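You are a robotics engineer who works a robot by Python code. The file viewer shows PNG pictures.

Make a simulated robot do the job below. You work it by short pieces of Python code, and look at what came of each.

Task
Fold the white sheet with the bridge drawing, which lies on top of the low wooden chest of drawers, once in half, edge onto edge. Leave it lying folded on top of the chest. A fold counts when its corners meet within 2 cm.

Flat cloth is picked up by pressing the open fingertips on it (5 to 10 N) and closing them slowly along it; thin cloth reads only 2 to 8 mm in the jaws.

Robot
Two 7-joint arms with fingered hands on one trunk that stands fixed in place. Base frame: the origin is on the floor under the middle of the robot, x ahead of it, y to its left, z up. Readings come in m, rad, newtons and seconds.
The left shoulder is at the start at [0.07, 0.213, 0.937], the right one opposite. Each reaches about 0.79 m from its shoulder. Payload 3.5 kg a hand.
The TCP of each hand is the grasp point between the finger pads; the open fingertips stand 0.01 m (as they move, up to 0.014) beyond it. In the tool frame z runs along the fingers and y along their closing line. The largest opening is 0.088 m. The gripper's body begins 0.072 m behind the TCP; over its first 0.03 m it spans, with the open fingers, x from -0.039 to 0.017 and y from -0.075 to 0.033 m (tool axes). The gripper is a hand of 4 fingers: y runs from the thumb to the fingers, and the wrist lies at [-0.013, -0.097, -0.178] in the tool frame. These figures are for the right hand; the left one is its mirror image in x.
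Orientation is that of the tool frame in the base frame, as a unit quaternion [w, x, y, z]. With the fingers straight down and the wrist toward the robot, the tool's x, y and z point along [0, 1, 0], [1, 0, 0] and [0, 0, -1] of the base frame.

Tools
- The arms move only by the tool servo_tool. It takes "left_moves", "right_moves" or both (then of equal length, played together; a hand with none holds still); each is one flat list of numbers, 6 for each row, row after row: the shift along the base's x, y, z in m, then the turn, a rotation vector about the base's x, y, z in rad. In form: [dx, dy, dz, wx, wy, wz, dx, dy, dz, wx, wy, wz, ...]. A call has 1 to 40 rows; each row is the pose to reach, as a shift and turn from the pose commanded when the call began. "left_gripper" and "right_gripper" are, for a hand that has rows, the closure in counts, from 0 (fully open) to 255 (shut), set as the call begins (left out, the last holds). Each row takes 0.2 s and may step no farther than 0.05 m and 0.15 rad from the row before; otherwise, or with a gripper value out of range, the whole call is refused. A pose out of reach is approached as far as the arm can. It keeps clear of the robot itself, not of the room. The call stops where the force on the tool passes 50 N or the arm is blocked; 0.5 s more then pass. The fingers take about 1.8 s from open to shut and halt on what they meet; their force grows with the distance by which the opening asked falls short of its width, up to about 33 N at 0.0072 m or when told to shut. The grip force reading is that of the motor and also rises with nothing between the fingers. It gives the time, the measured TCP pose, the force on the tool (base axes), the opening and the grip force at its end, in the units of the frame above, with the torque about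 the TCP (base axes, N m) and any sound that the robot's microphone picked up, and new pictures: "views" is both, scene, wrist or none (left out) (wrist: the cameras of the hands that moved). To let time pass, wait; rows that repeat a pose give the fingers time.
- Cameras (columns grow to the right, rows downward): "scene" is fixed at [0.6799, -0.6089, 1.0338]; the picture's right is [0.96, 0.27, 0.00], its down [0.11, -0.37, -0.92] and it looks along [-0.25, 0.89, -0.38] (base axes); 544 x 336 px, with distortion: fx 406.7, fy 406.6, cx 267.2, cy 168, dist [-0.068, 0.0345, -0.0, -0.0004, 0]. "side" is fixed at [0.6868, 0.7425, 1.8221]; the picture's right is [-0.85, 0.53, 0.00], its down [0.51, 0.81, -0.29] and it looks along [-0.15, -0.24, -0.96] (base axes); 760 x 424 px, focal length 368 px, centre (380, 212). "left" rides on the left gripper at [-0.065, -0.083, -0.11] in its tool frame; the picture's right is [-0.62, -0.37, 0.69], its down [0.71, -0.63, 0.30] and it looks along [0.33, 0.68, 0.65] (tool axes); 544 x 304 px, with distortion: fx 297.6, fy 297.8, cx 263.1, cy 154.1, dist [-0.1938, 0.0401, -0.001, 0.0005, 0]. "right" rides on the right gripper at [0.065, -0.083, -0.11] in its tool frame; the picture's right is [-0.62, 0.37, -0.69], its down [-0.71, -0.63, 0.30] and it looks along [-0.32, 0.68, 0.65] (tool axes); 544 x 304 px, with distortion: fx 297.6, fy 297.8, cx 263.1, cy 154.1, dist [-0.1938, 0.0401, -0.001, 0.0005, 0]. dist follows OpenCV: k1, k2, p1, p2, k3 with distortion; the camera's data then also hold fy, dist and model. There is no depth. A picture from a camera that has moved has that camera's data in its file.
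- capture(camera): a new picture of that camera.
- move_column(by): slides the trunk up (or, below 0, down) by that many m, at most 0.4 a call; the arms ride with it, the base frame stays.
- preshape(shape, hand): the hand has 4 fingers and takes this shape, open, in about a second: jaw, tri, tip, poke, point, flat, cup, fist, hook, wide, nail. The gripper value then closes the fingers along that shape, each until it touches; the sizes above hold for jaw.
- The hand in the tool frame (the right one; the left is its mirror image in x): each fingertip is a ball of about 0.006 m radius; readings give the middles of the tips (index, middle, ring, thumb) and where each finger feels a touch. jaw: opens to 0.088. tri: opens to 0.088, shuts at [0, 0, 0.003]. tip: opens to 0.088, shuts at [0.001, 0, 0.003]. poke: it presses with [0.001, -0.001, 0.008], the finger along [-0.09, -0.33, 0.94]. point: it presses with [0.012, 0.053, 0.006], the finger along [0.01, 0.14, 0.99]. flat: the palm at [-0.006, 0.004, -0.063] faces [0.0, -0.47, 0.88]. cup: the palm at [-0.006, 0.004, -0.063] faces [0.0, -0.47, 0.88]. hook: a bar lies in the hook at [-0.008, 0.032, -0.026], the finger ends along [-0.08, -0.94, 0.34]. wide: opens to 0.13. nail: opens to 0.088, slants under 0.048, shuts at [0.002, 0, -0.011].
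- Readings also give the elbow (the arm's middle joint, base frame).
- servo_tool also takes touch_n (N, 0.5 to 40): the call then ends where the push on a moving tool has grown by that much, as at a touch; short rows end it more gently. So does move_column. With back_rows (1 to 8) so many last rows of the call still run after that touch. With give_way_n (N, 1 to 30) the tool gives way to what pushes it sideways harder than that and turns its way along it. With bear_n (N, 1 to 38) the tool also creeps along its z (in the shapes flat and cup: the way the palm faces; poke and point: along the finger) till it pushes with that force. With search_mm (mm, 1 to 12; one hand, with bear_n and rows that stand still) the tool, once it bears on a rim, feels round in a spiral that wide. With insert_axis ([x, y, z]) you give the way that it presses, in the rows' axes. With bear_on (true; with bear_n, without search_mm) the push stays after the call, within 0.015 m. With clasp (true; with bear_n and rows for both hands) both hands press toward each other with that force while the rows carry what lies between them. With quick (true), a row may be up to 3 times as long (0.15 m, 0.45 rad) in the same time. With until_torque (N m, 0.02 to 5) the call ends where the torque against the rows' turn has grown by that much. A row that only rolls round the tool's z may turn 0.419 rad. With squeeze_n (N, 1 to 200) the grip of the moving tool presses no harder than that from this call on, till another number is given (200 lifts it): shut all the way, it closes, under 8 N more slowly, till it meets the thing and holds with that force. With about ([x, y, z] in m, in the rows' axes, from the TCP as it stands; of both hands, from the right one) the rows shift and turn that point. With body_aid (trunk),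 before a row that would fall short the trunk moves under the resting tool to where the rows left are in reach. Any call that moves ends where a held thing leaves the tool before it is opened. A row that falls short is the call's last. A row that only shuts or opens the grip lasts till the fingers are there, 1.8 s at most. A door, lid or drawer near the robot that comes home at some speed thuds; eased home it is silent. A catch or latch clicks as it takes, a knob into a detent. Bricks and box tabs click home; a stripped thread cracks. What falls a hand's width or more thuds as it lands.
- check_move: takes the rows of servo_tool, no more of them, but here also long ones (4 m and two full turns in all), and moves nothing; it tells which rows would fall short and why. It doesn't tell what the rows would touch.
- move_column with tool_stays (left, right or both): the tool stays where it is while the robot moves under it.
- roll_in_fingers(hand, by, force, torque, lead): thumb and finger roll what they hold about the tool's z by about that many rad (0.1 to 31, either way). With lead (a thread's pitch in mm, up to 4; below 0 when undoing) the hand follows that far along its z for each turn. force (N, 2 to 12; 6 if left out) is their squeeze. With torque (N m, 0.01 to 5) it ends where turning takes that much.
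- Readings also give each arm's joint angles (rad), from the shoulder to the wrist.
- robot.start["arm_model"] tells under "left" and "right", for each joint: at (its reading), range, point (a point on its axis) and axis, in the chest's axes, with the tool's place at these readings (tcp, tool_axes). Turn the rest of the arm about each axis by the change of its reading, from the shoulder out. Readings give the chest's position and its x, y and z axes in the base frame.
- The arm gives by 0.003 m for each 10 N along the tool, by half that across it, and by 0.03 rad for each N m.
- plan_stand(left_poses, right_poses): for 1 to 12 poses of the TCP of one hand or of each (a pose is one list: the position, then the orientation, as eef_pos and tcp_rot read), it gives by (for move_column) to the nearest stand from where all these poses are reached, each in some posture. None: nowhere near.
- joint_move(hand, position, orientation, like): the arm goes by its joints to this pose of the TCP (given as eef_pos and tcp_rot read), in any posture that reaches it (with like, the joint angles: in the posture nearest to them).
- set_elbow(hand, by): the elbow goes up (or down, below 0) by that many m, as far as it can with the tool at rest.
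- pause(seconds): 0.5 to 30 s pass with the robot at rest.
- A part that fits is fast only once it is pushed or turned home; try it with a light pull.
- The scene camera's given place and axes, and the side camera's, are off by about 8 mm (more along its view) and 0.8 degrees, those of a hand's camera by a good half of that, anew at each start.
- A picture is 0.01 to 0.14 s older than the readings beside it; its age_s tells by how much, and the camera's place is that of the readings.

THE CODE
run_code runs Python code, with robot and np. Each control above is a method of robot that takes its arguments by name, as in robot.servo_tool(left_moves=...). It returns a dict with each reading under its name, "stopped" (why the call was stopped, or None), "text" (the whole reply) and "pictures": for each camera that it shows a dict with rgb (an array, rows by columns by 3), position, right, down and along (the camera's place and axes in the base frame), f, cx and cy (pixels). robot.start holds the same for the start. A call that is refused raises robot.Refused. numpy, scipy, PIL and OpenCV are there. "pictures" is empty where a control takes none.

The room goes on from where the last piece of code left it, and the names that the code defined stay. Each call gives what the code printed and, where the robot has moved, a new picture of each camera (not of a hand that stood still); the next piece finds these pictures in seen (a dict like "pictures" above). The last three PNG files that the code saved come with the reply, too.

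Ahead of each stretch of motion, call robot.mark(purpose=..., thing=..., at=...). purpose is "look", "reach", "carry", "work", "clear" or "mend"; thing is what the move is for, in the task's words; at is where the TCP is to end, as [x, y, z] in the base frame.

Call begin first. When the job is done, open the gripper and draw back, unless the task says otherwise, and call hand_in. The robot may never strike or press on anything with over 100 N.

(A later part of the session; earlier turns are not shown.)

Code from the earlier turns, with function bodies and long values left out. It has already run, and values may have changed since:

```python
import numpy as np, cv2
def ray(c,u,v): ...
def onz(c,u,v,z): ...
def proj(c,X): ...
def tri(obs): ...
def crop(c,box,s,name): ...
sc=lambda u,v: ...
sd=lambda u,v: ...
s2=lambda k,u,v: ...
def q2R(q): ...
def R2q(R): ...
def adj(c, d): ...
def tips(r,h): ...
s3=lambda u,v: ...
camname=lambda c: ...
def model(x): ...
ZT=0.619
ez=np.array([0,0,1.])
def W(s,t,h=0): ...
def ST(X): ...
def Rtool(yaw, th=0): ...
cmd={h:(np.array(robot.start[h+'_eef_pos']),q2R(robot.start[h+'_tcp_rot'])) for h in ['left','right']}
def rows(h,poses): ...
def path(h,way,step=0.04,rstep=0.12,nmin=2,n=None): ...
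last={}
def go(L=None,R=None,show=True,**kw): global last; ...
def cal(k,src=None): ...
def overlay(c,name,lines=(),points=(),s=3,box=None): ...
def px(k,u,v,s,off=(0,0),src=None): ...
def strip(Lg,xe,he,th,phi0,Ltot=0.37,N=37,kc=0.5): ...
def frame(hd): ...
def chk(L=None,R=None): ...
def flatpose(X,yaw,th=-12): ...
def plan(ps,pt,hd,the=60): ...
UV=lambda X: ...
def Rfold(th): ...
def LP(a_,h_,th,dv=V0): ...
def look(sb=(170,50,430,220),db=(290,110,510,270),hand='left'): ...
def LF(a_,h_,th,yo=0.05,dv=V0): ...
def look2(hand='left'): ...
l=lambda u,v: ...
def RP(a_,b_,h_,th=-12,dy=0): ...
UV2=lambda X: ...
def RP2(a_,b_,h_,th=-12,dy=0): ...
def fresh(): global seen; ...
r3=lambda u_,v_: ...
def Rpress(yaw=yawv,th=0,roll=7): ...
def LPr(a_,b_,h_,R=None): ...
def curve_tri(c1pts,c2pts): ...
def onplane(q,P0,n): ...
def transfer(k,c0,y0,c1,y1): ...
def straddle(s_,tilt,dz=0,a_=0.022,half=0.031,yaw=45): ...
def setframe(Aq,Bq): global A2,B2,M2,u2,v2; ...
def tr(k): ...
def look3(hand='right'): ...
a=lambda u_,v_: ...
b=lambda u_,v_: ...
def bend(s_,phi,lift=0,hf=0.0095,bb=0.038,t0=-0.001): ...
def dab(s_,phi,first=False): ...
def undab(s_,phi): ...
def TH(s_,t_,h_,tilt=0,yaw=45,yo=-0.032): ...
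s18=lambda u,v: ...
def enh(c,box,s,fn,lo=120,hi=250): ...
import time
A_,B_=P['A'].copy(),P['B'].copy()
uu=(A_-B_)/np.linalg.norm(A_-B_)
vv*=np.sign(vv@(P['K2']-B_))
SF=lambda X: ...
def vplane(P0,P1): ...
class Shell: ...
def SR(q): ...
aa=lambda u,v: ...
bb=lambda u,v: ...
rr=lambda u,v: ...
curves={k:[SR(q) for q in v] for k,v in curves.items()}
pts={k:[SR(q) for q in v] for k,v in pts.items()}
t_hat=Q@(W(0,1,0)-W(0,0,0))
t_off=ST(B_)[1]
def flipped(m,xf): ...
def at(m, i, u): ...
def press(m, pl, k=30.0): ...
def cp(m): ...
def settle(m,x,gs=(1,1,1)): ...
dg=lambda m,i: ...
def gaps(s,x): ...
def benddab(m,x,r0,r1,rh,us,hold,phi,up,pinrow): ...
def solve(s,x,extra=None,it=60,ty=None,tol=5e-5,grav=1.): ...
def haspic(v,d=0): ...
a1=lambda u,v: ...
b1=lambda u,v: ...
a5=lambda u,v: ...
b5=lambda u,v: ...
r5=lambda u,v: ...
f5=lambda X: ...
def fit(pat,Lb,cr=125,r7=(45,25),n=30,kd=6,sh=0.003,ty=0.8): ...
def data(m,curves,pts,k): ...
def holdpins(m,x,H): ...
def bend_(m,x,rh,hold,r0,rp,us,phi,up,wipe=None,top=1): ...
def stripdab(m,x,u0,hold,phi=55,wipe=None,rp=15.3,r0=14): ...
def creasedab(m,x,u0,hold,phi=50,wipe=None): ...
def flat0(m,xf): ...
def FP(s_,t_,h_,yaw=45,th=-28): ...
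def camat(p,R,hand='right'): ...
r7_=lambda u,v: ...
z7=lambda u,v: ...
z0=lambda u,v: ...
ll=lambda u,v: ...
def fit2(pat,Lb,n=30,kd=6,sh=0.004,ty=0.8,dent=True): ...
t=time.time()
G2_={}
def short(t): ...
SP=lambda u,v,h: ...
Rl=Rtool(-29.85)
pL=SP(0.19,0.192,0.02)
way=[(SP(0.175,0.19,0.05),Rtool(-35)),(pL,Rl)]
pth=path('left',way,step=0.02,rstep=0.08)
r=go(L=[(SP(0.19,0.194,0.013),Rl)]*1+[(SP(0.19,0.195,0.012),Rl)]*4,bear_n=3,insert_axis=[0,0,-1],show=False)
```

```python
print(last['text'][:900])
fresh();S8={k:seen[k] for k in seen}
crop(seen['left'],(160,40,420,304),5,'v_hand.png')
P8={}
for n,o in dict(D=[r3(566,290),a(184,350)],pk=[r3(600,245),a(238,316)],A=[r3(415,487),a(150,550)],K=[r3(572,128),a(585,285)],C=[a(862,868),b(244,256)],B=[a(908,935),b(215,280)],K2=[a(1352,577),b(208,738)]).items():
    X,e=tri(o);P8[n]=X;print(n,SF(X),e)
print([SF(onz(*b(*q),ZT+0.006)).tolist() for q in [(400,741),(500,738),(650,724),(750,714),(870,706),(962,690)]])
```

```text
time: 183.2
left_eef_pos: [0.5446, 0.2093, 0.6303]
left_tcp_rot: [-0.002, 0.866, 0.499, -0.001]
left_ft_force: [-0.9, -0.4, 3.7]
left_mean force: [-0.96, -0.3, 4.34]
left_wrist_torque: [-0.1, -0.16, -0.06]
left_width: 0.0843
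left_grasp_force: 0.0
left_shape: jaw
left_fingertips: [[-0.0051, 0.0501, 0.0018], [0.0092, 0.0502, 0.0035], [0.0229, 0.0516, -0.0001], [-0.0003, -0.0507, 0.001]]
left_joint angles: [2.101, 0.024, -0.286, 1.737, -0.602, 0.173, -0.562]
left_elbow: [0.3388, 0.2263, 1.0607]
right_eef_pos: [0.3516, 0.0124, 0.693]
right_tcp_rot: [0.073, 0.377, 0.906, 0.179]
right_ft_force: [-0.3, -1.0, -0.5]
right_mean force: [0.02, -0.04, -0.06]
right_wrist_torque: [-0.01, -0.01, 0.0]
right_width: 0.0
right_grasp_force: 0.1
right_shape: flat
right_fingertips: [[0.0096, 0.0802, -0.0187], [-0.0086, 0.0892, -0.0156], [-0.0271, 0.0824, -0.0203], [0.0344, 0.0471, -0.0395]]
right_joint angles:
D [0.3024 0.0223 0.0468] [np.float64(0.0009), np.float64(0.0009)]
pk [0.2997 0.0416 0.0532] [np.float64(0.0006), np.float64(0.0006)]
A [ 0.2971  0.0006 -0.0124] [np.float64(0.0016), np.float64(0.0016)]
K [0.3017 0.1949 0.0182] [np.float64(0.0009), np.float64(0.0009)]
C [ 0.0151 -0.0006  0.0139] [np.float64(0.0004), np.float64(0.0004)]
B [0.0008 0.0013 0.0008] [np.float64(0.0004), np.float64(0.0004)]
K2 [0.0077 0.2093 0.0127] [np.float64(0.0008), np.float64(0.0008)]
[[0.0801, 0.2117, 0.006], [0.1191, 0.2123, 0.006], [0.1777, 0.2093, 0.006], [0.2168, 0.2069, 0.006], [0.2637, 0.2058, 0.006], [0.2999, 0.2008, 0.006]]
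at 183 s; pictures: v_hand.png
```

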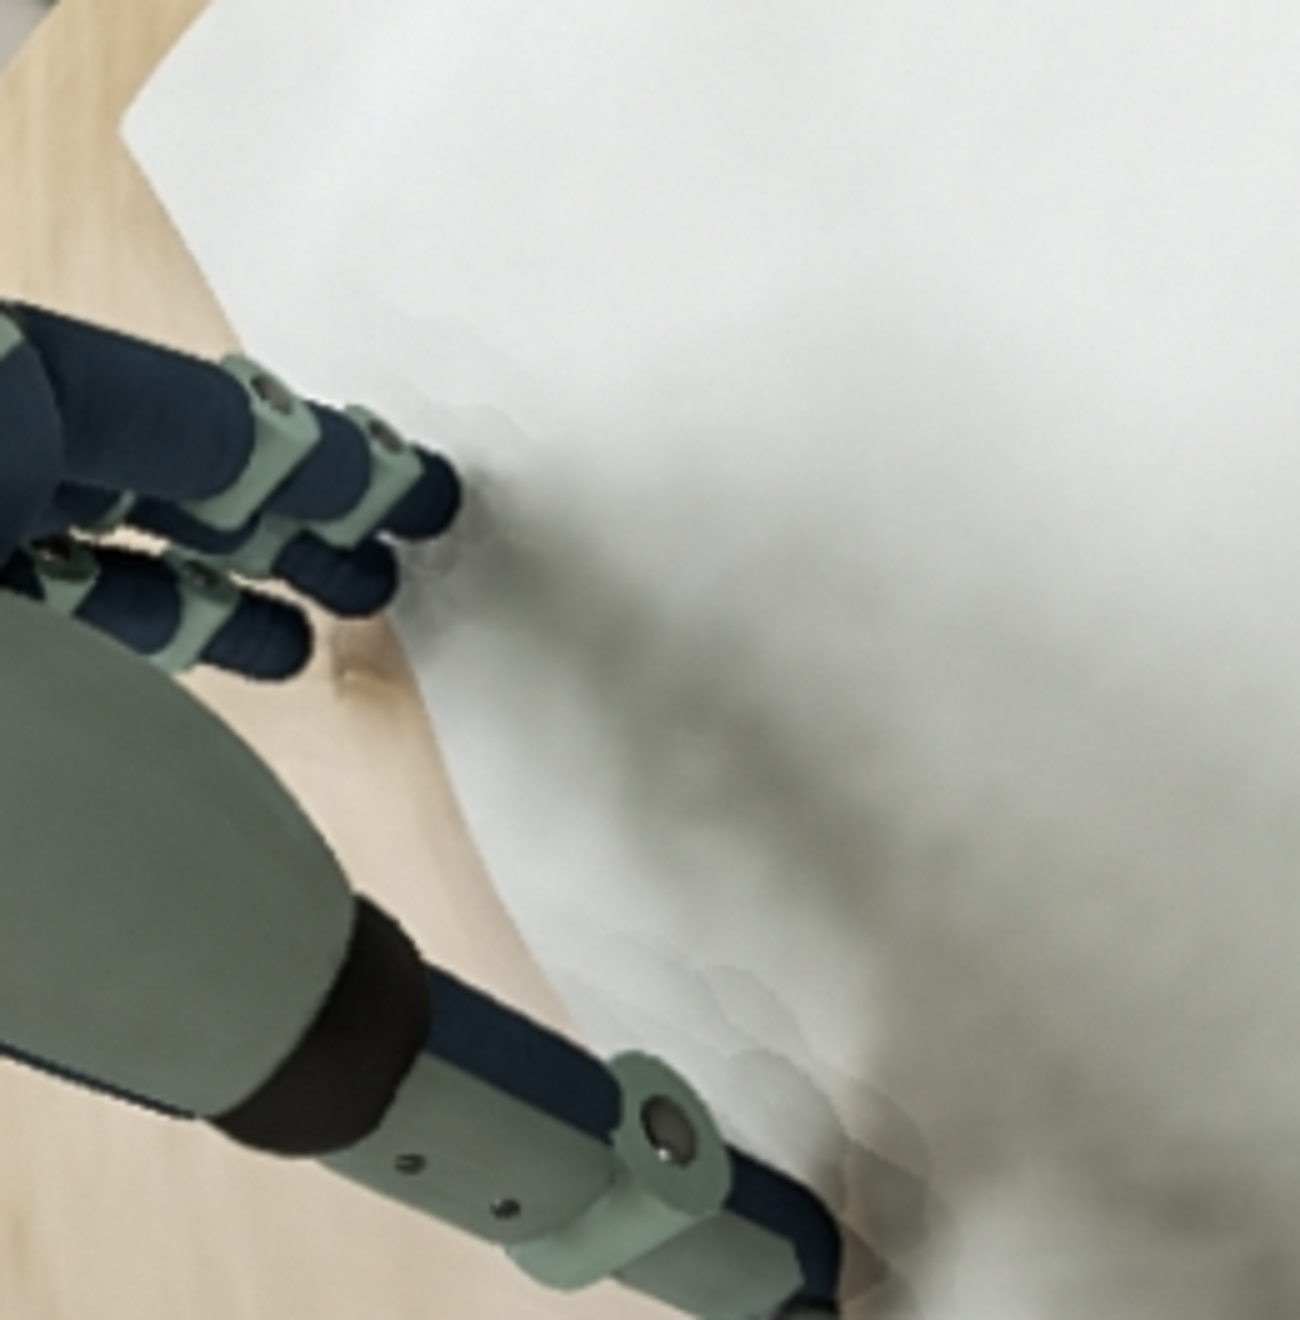

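```python
pR,RR=FP(0.265,-0.05,0.085,50,-16);pth=path('right',[(pR,RR)],step=0.02,rstep=0.06);print(short(chk(R=pth)))
assert 'every row' in chk(R=pth)
robot.mark(purpose='reach',thing='white sheet with the bridge drawing',at=[float(x) for x in pR])
r=go(R=pth,show=False)
p0,R0=cmd['left'];tgt=W(0.27,0.0325,p0[2]-ZT)
pth=[(p0,Rtool(-29.85,-1.8))]*2;cmd_=cmd['left'];cmd['left']=pth[0];pth+=path('left',[(tgt,Rtool(-45,-1.8))],step=0.012,rstep=0.04);cmd['left']=cmd_
print(len(pth),short(chk(L=pth)))
robot.mark(purpose='mend',thing='white sheet with the bridge drawing',at=[float(x) for x in tgt])
r=go(L=pth+[pth[-1]],bear_n=3,insert_axis=[0,0,-1],show=False)
print(r['stopped'],r['left_ft_force'],r['left_wrist_torque'],np.round(ST(tips(r,'left')),4))
fresh();look3('right')
```

```text
ok
14 ok
None [0.0, 1.0, 0.8] [0.04, -0.02, -0.02] [[0.2201 0.0265 0.0084]
 [0.2201 0.0398 0.0071]
 [0.2188 0.0546 0.0103]
 [0.3174 0.0316 0.0072]]
at 188 s; pictures: scene, right, left, side, v1.png, v2.png, v_hand.png
```

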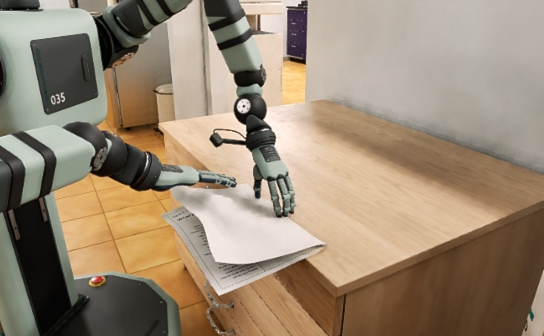

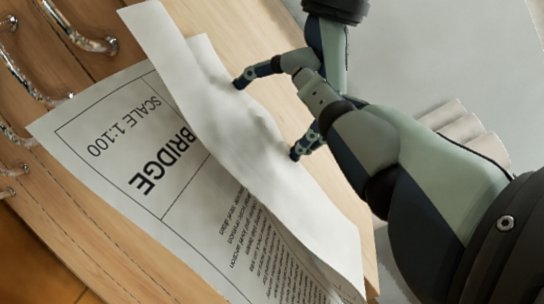

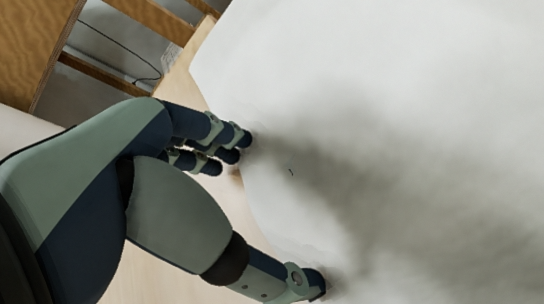

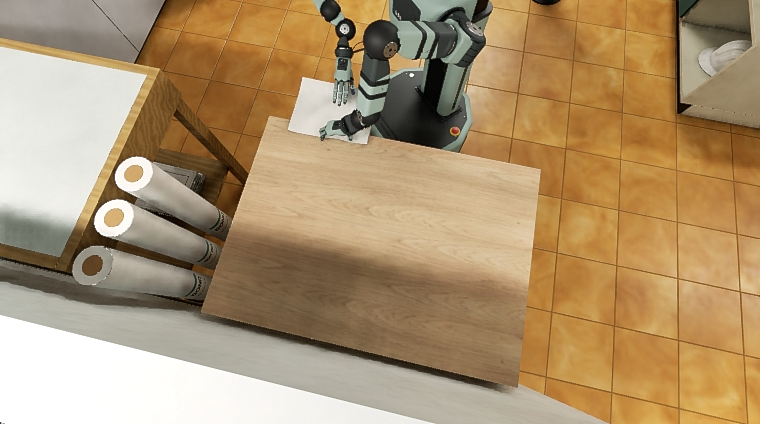

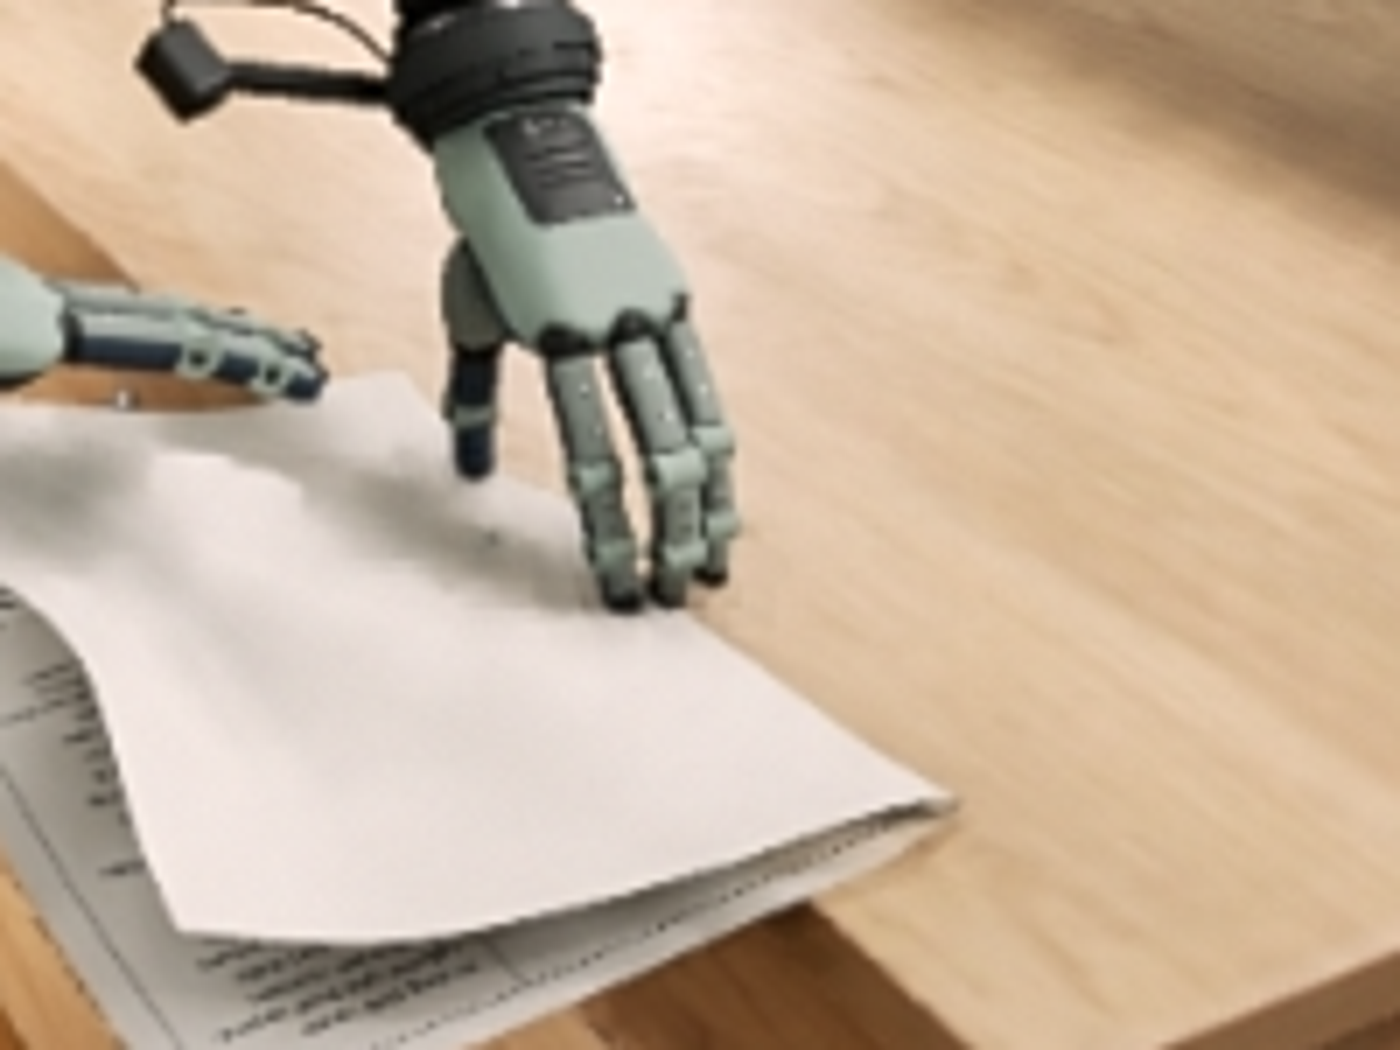

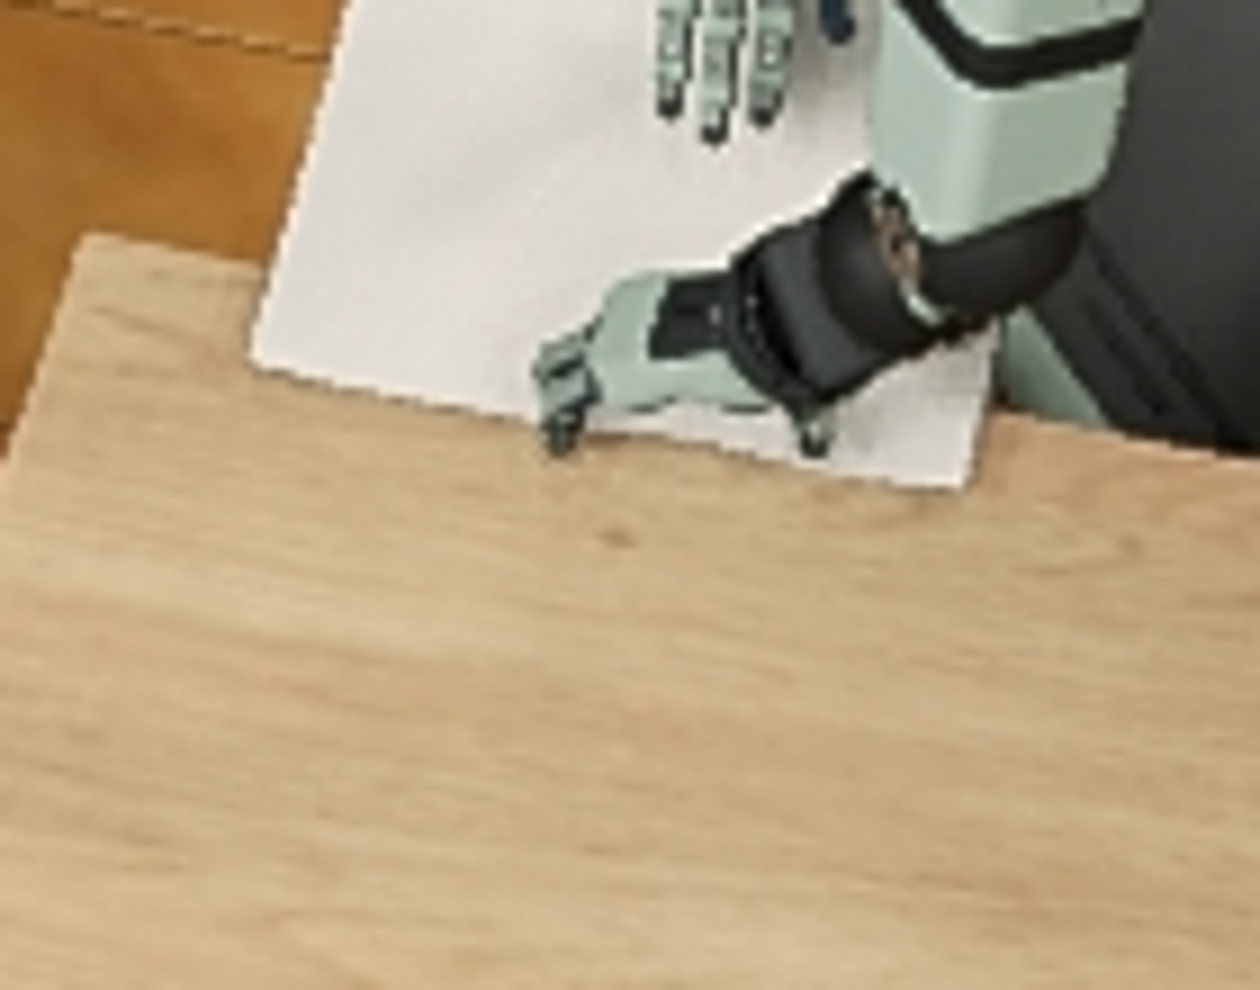

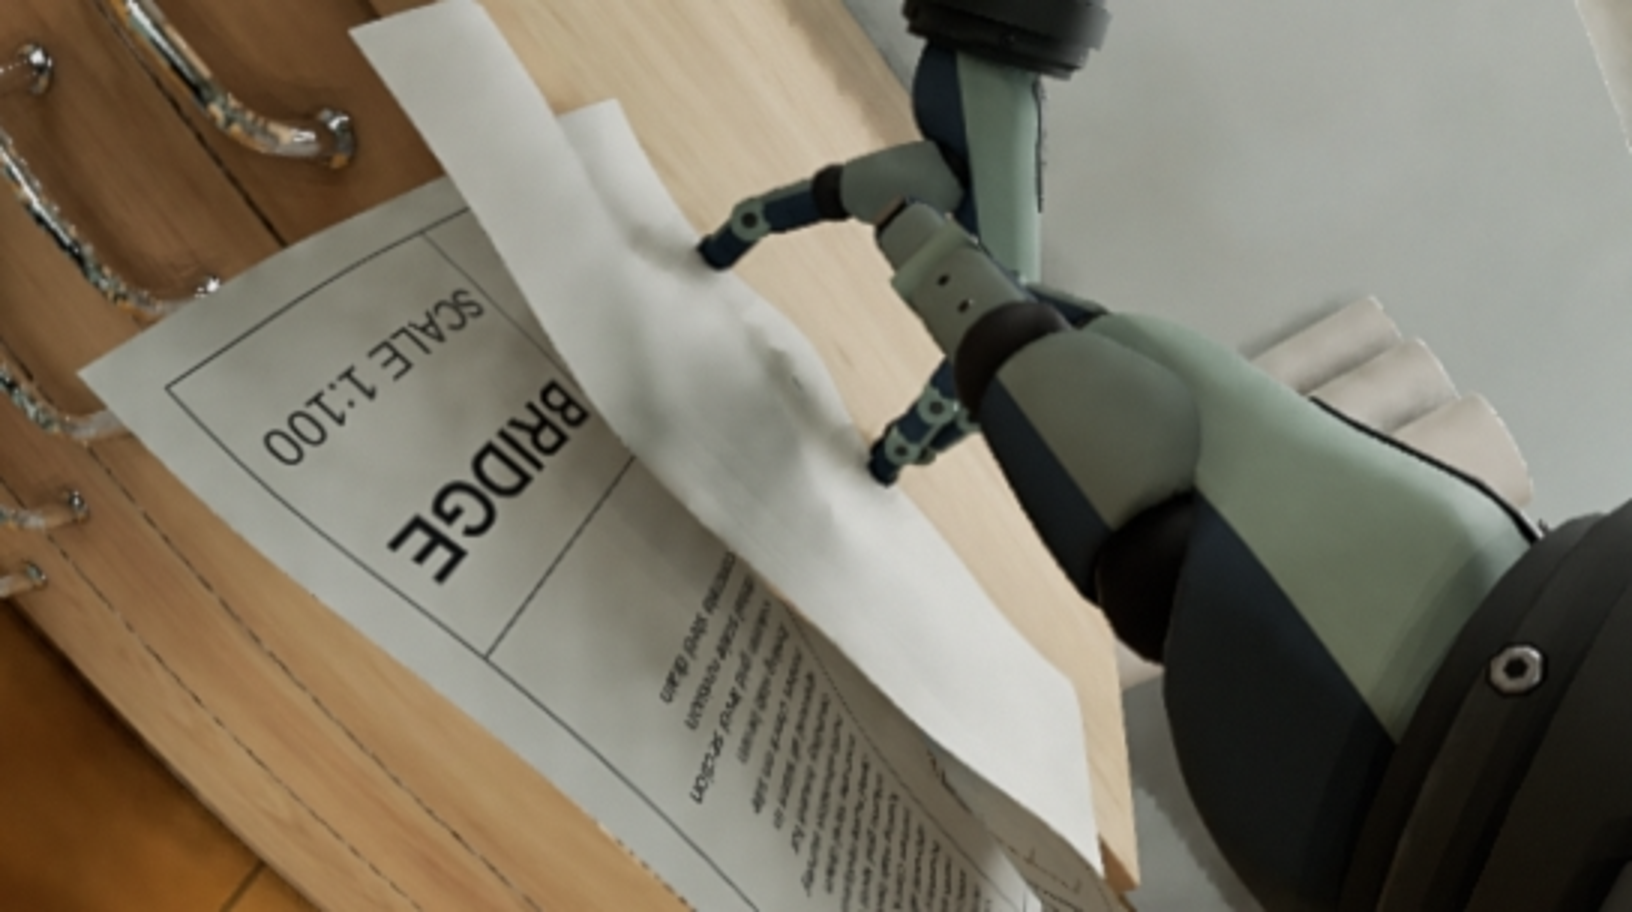

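```python
r=go(L=[cmd['left']]*4,bear_n=5,bear_on=True,insert_axis=[0,0,-1],show=False)
print(r['stopped'],r['left_ft_force'],r.get('left_mean force'),r['left_wrist_torque'],np.round(ST(tips(r,'left')),4))
SB=(150,160,350,310);DB=(270,60,410,170)
a=lambda u,v:px('scene',u,v,7,SB[:2]);b=lambda u,v:px('side',u,v,9,DB[:2])
fresh();S9={k:seen[k] for k in seen};look3('left')
```

```text
None [0.1, 0.7, 4.3] [-0.04, 0.2, 4.54] [0.1, 0.1, -0.01] [[0.2202 0.0271 0.008 ]
 [0.2203 0.0404 0.0067]
 [0.219  0.0551 0.0099]
 [0.3178 0.0307 0.0069]]
at 192 s; pictures: scene, side, v1.png, v2.png, v_hand.png
```

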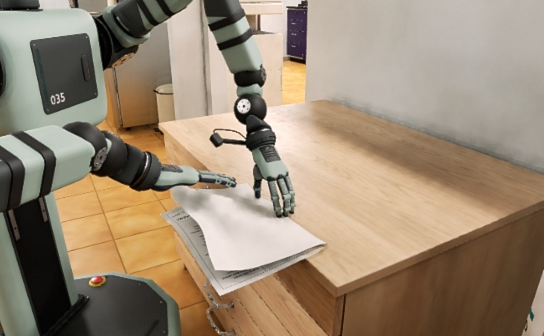

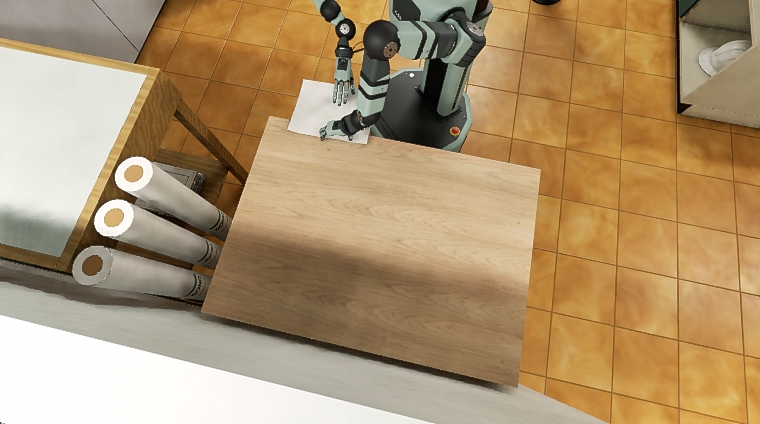

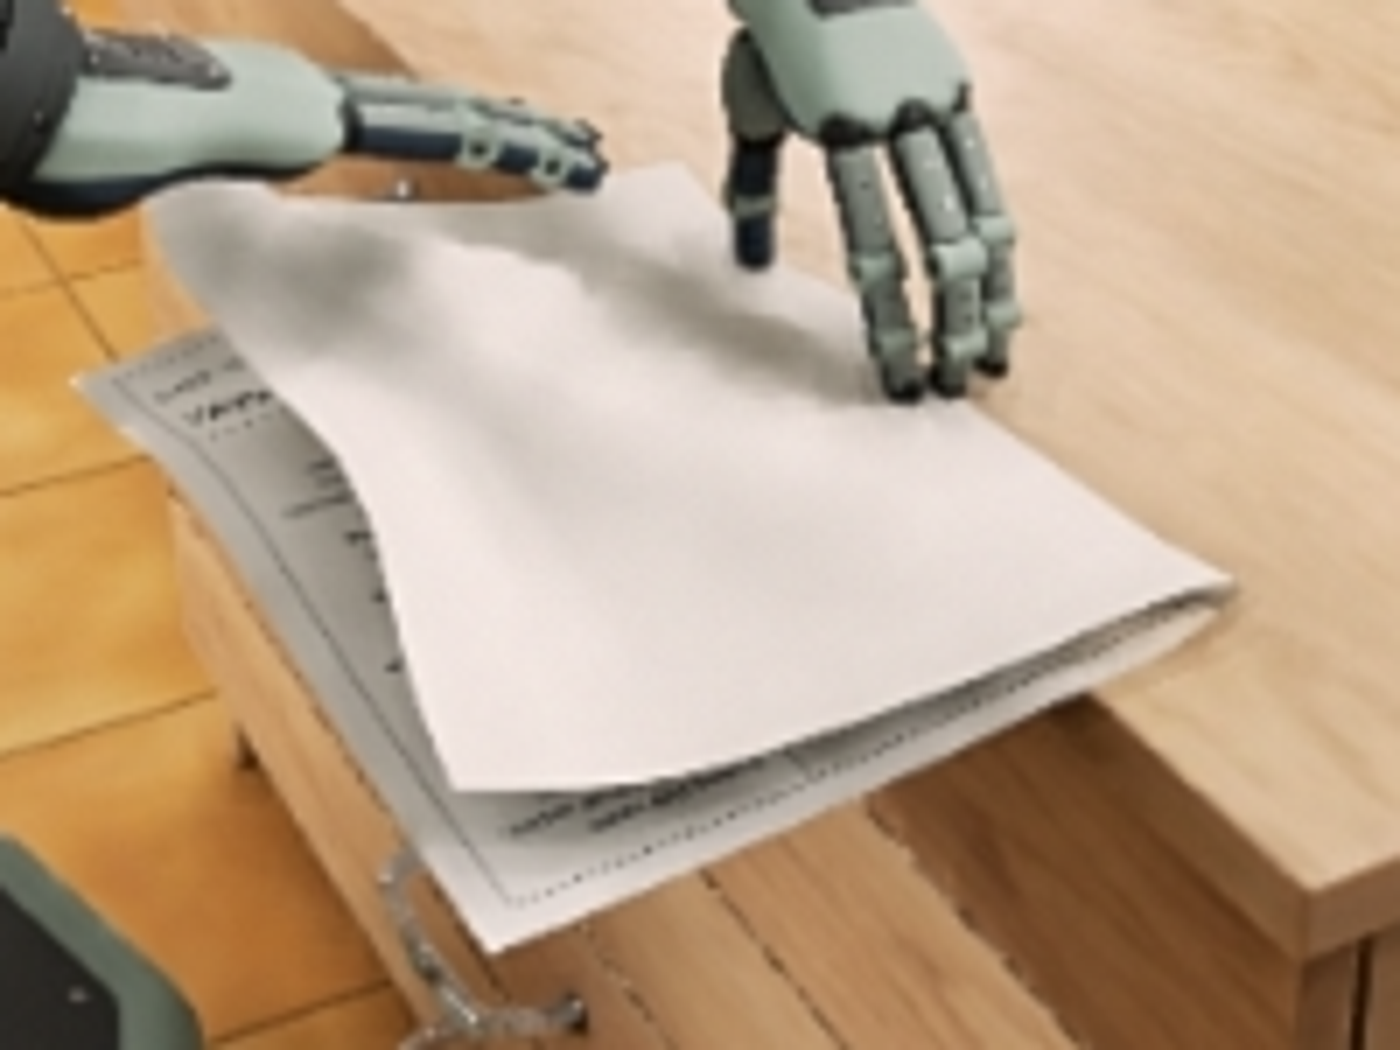

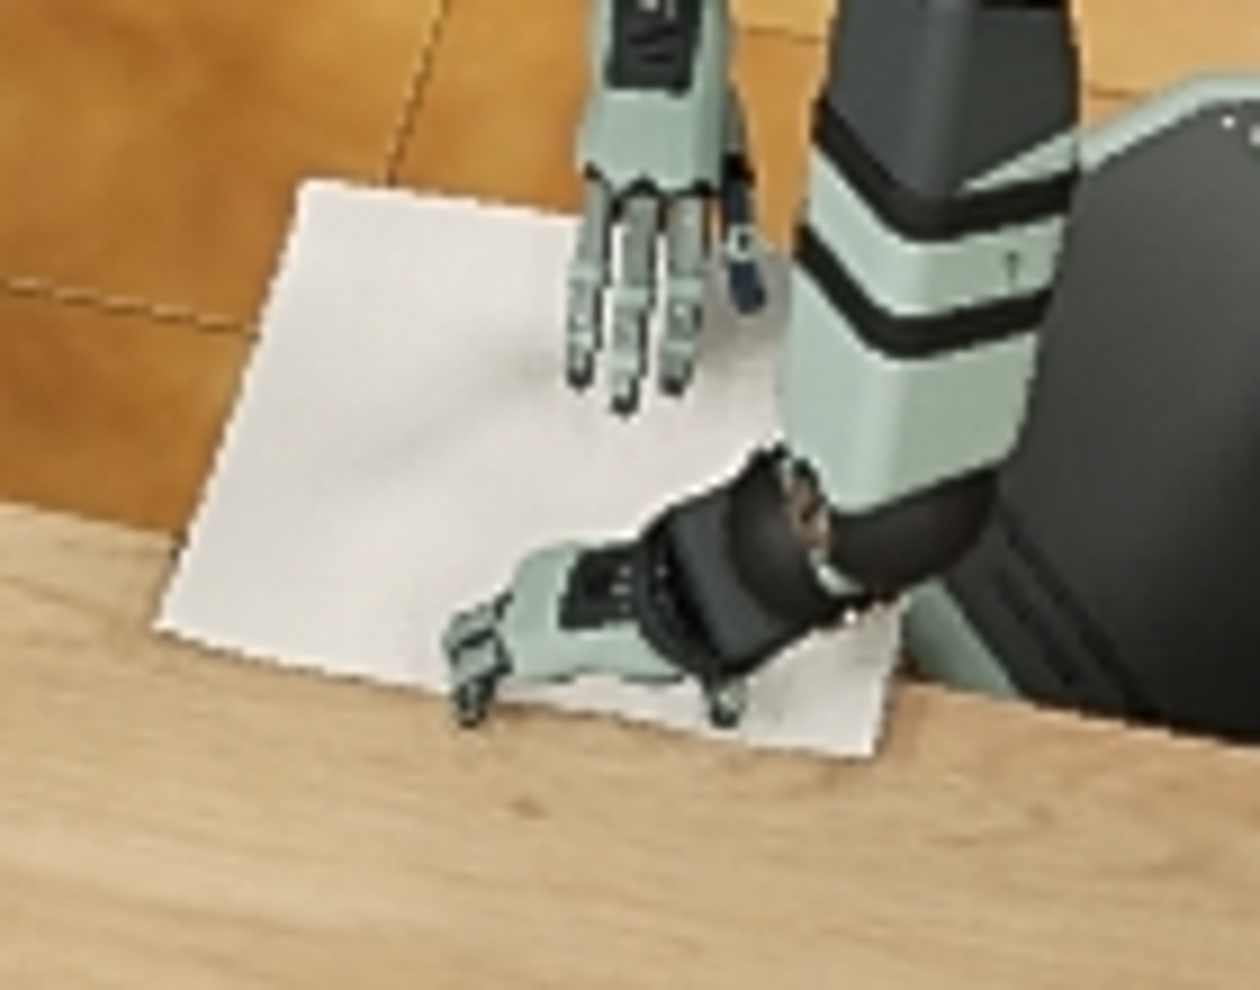

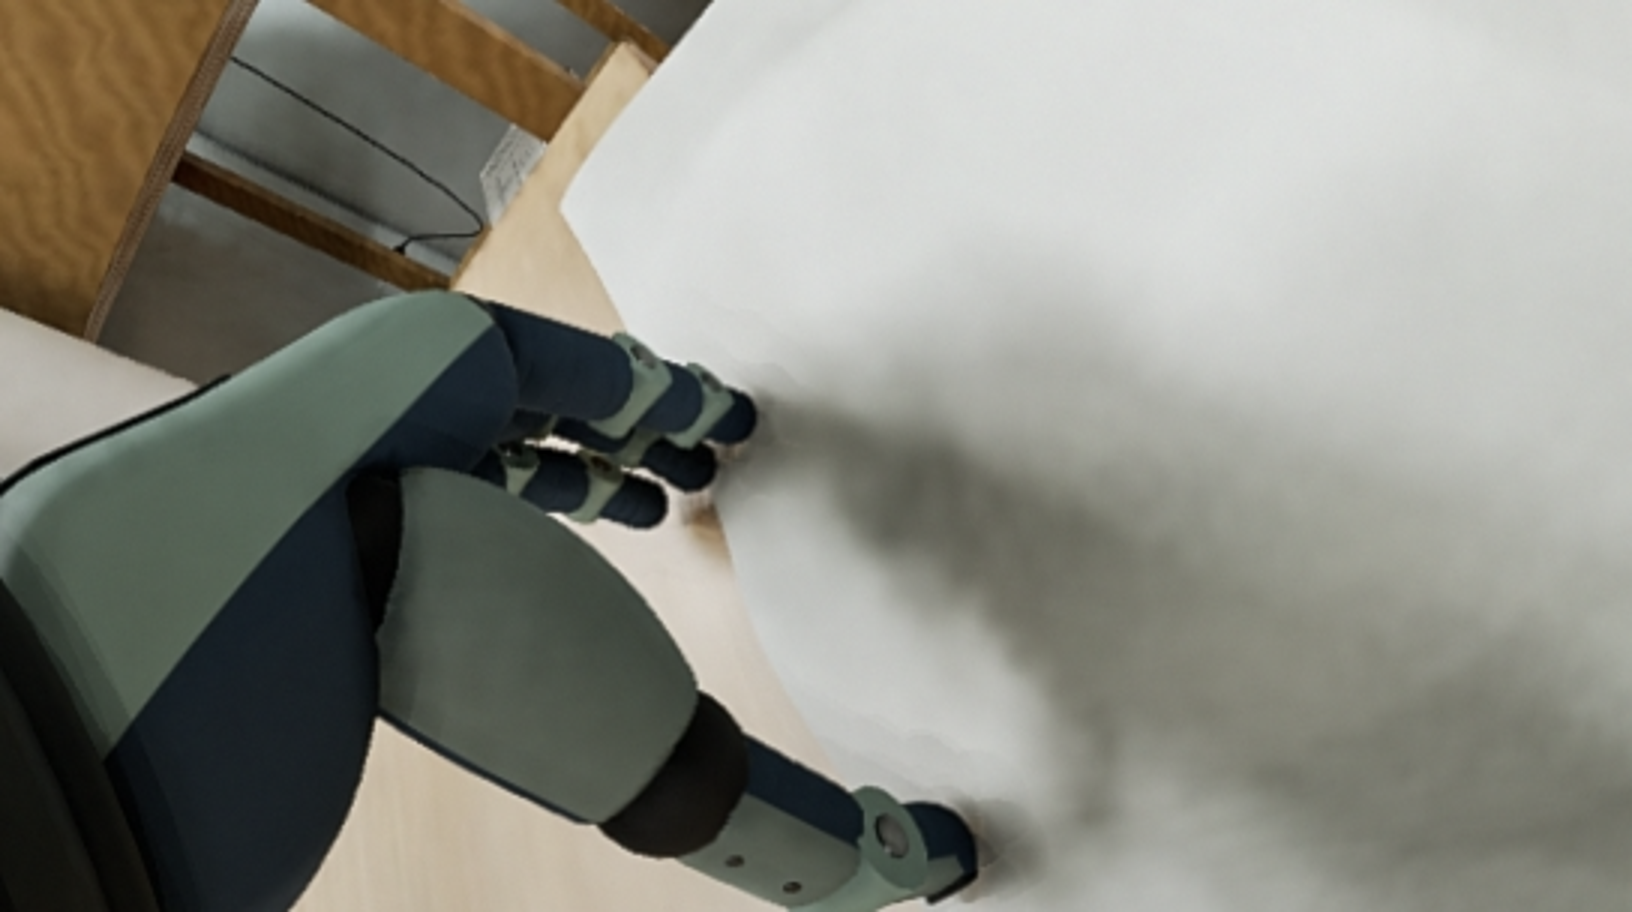

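```python
fresh()
es_=W(1,0,0)-W(0,0,0)
for n,o in dict(C=[a(452,790),b(303,180)],K2=[a(1238,586),b(155,630),l(562,205)],K=[a(678,162),b(872,757)]).items():
    X,e=tri(o);print(n,np.round(ST(X),4),e)
print('B side',[np.round(ST(onplane(a(*q),W(0.082,0,0),es_)),4)[1:].tolist() for q in [(494,952),(640,893),(800,825),(950,757),(1085,697),(1170,655),(1215,618)]])
crop(seen['right'],(0,0,544,304),3,'v_hand.png');crop(seen['scene'],SB,7,'v1.png')
```

```text
C [ 0.0911 -0.1606  0.0244] [np.float64(0.0012), np.float64(0.0012)]
K2 [0.0854 0.0458 0.0128] [np.float64(0.0016), np.float64(0.0033), np.float64(0.0025)]
K [0.3812 0.0392 0.0091] [np.float64(0.0021), np.float64(0.0021)]
B side [[-0.158, -0.0136], [-0.1225, -0.0116], [-0.0816, -0.0084], [-0.0414, -0.0041], [-0.0033, -0.0005], [0.0215, 0.0031], [0.0346, 0.0094]]
at 195 s; pictures: v_hand.png, v1.png
```

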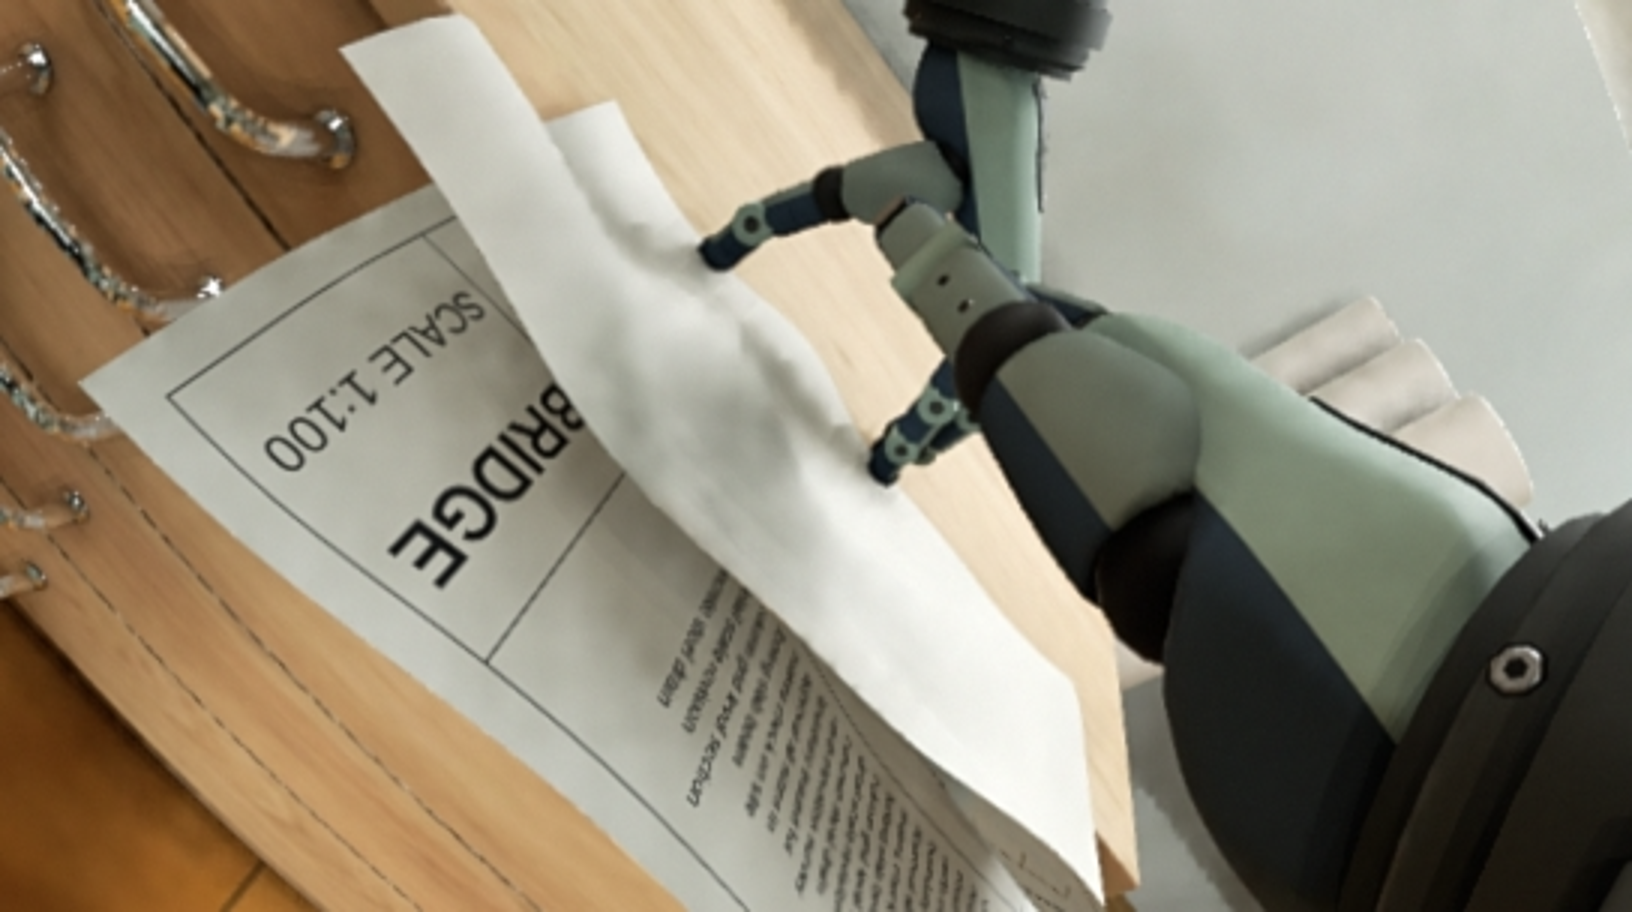

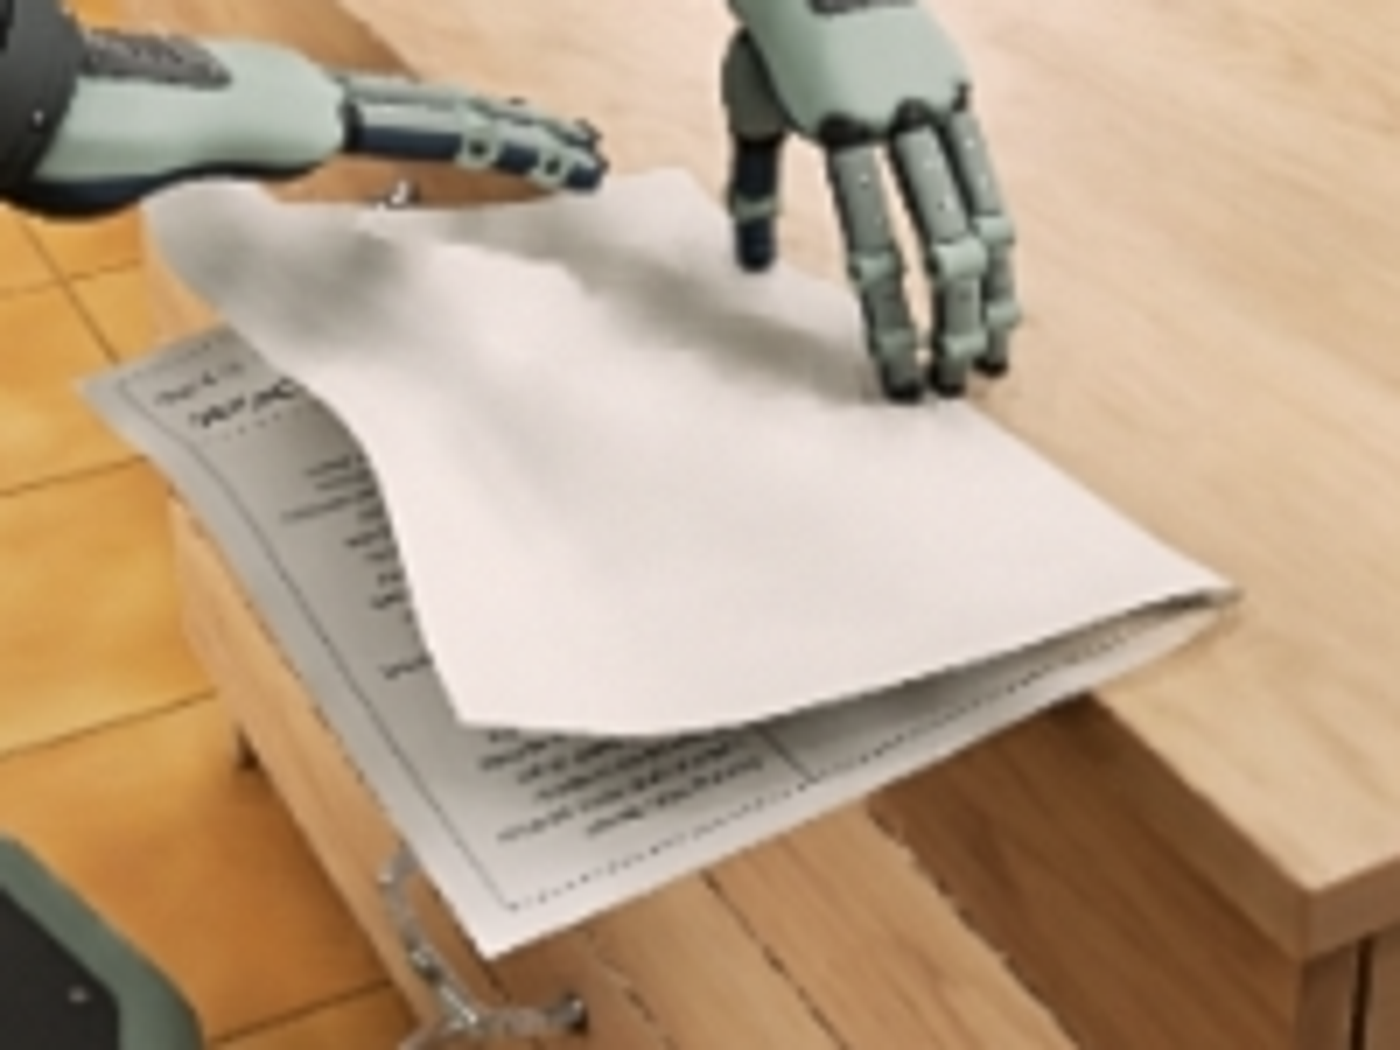

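```python
print('A',np.round(ST(tri([a(76,385),r3(80,383)])[0]),4),'D',np.round(ST(tri([a(143,212),r3(341,49)])[0]),4))
def PU(s_,psi,rho,th,yaw=52,off=0.008):
    f=np.radians(psi);return FP(s_,-0.003-rho*np.cos(f)-off*np.sin(f),0.002-rho*np.sin(f)+off*np.cos(f),yaw,th)
way=[PU(0.268,-40,0.058,-14),PU(0.27,-20,0.054,-16),PU(0.27,0,0.055,-19),PU(0.27,15,0.056,-22)]
pth=path('right',way,step=0.01,rstep=0.05);t_=chk(R=pth);print(len(pth),short(t_));assert 'every row' in t_
robot.mark(purpose='mend',thing='white sheet with the bridge drawing',at=[float(x) for x in pth[-1][0]])
r=go(R=pth+[pth[-1]]*2,show=False)
print(r['stopped'],r['right_ft_force'],r.get('right_mean force'),r.get('left_mean force'),np.round(ST(tips(r,'right')),4))
fresh();look3('right')
```

```text
A [ 0.3738 -0.1685 -0.0132] D [ 0.383  -0.1384  0.0404]
13 ok
None [0.1, 0.2, -0.4] [-0.05, 0.22, -0.12] [0.69, -0.05, 4.06] [[ 0.2881 -0.0725 -0.0026]
 [ 0.2707 -0.0603 -0.006 ]
 [ 0.2514 -0.0661 -0.0042]
 [ 0.3076 -0.1132  0.0001]]
at 201 s; pictures: scene, right, side, v1.png, v2.png, v_hand.png
```

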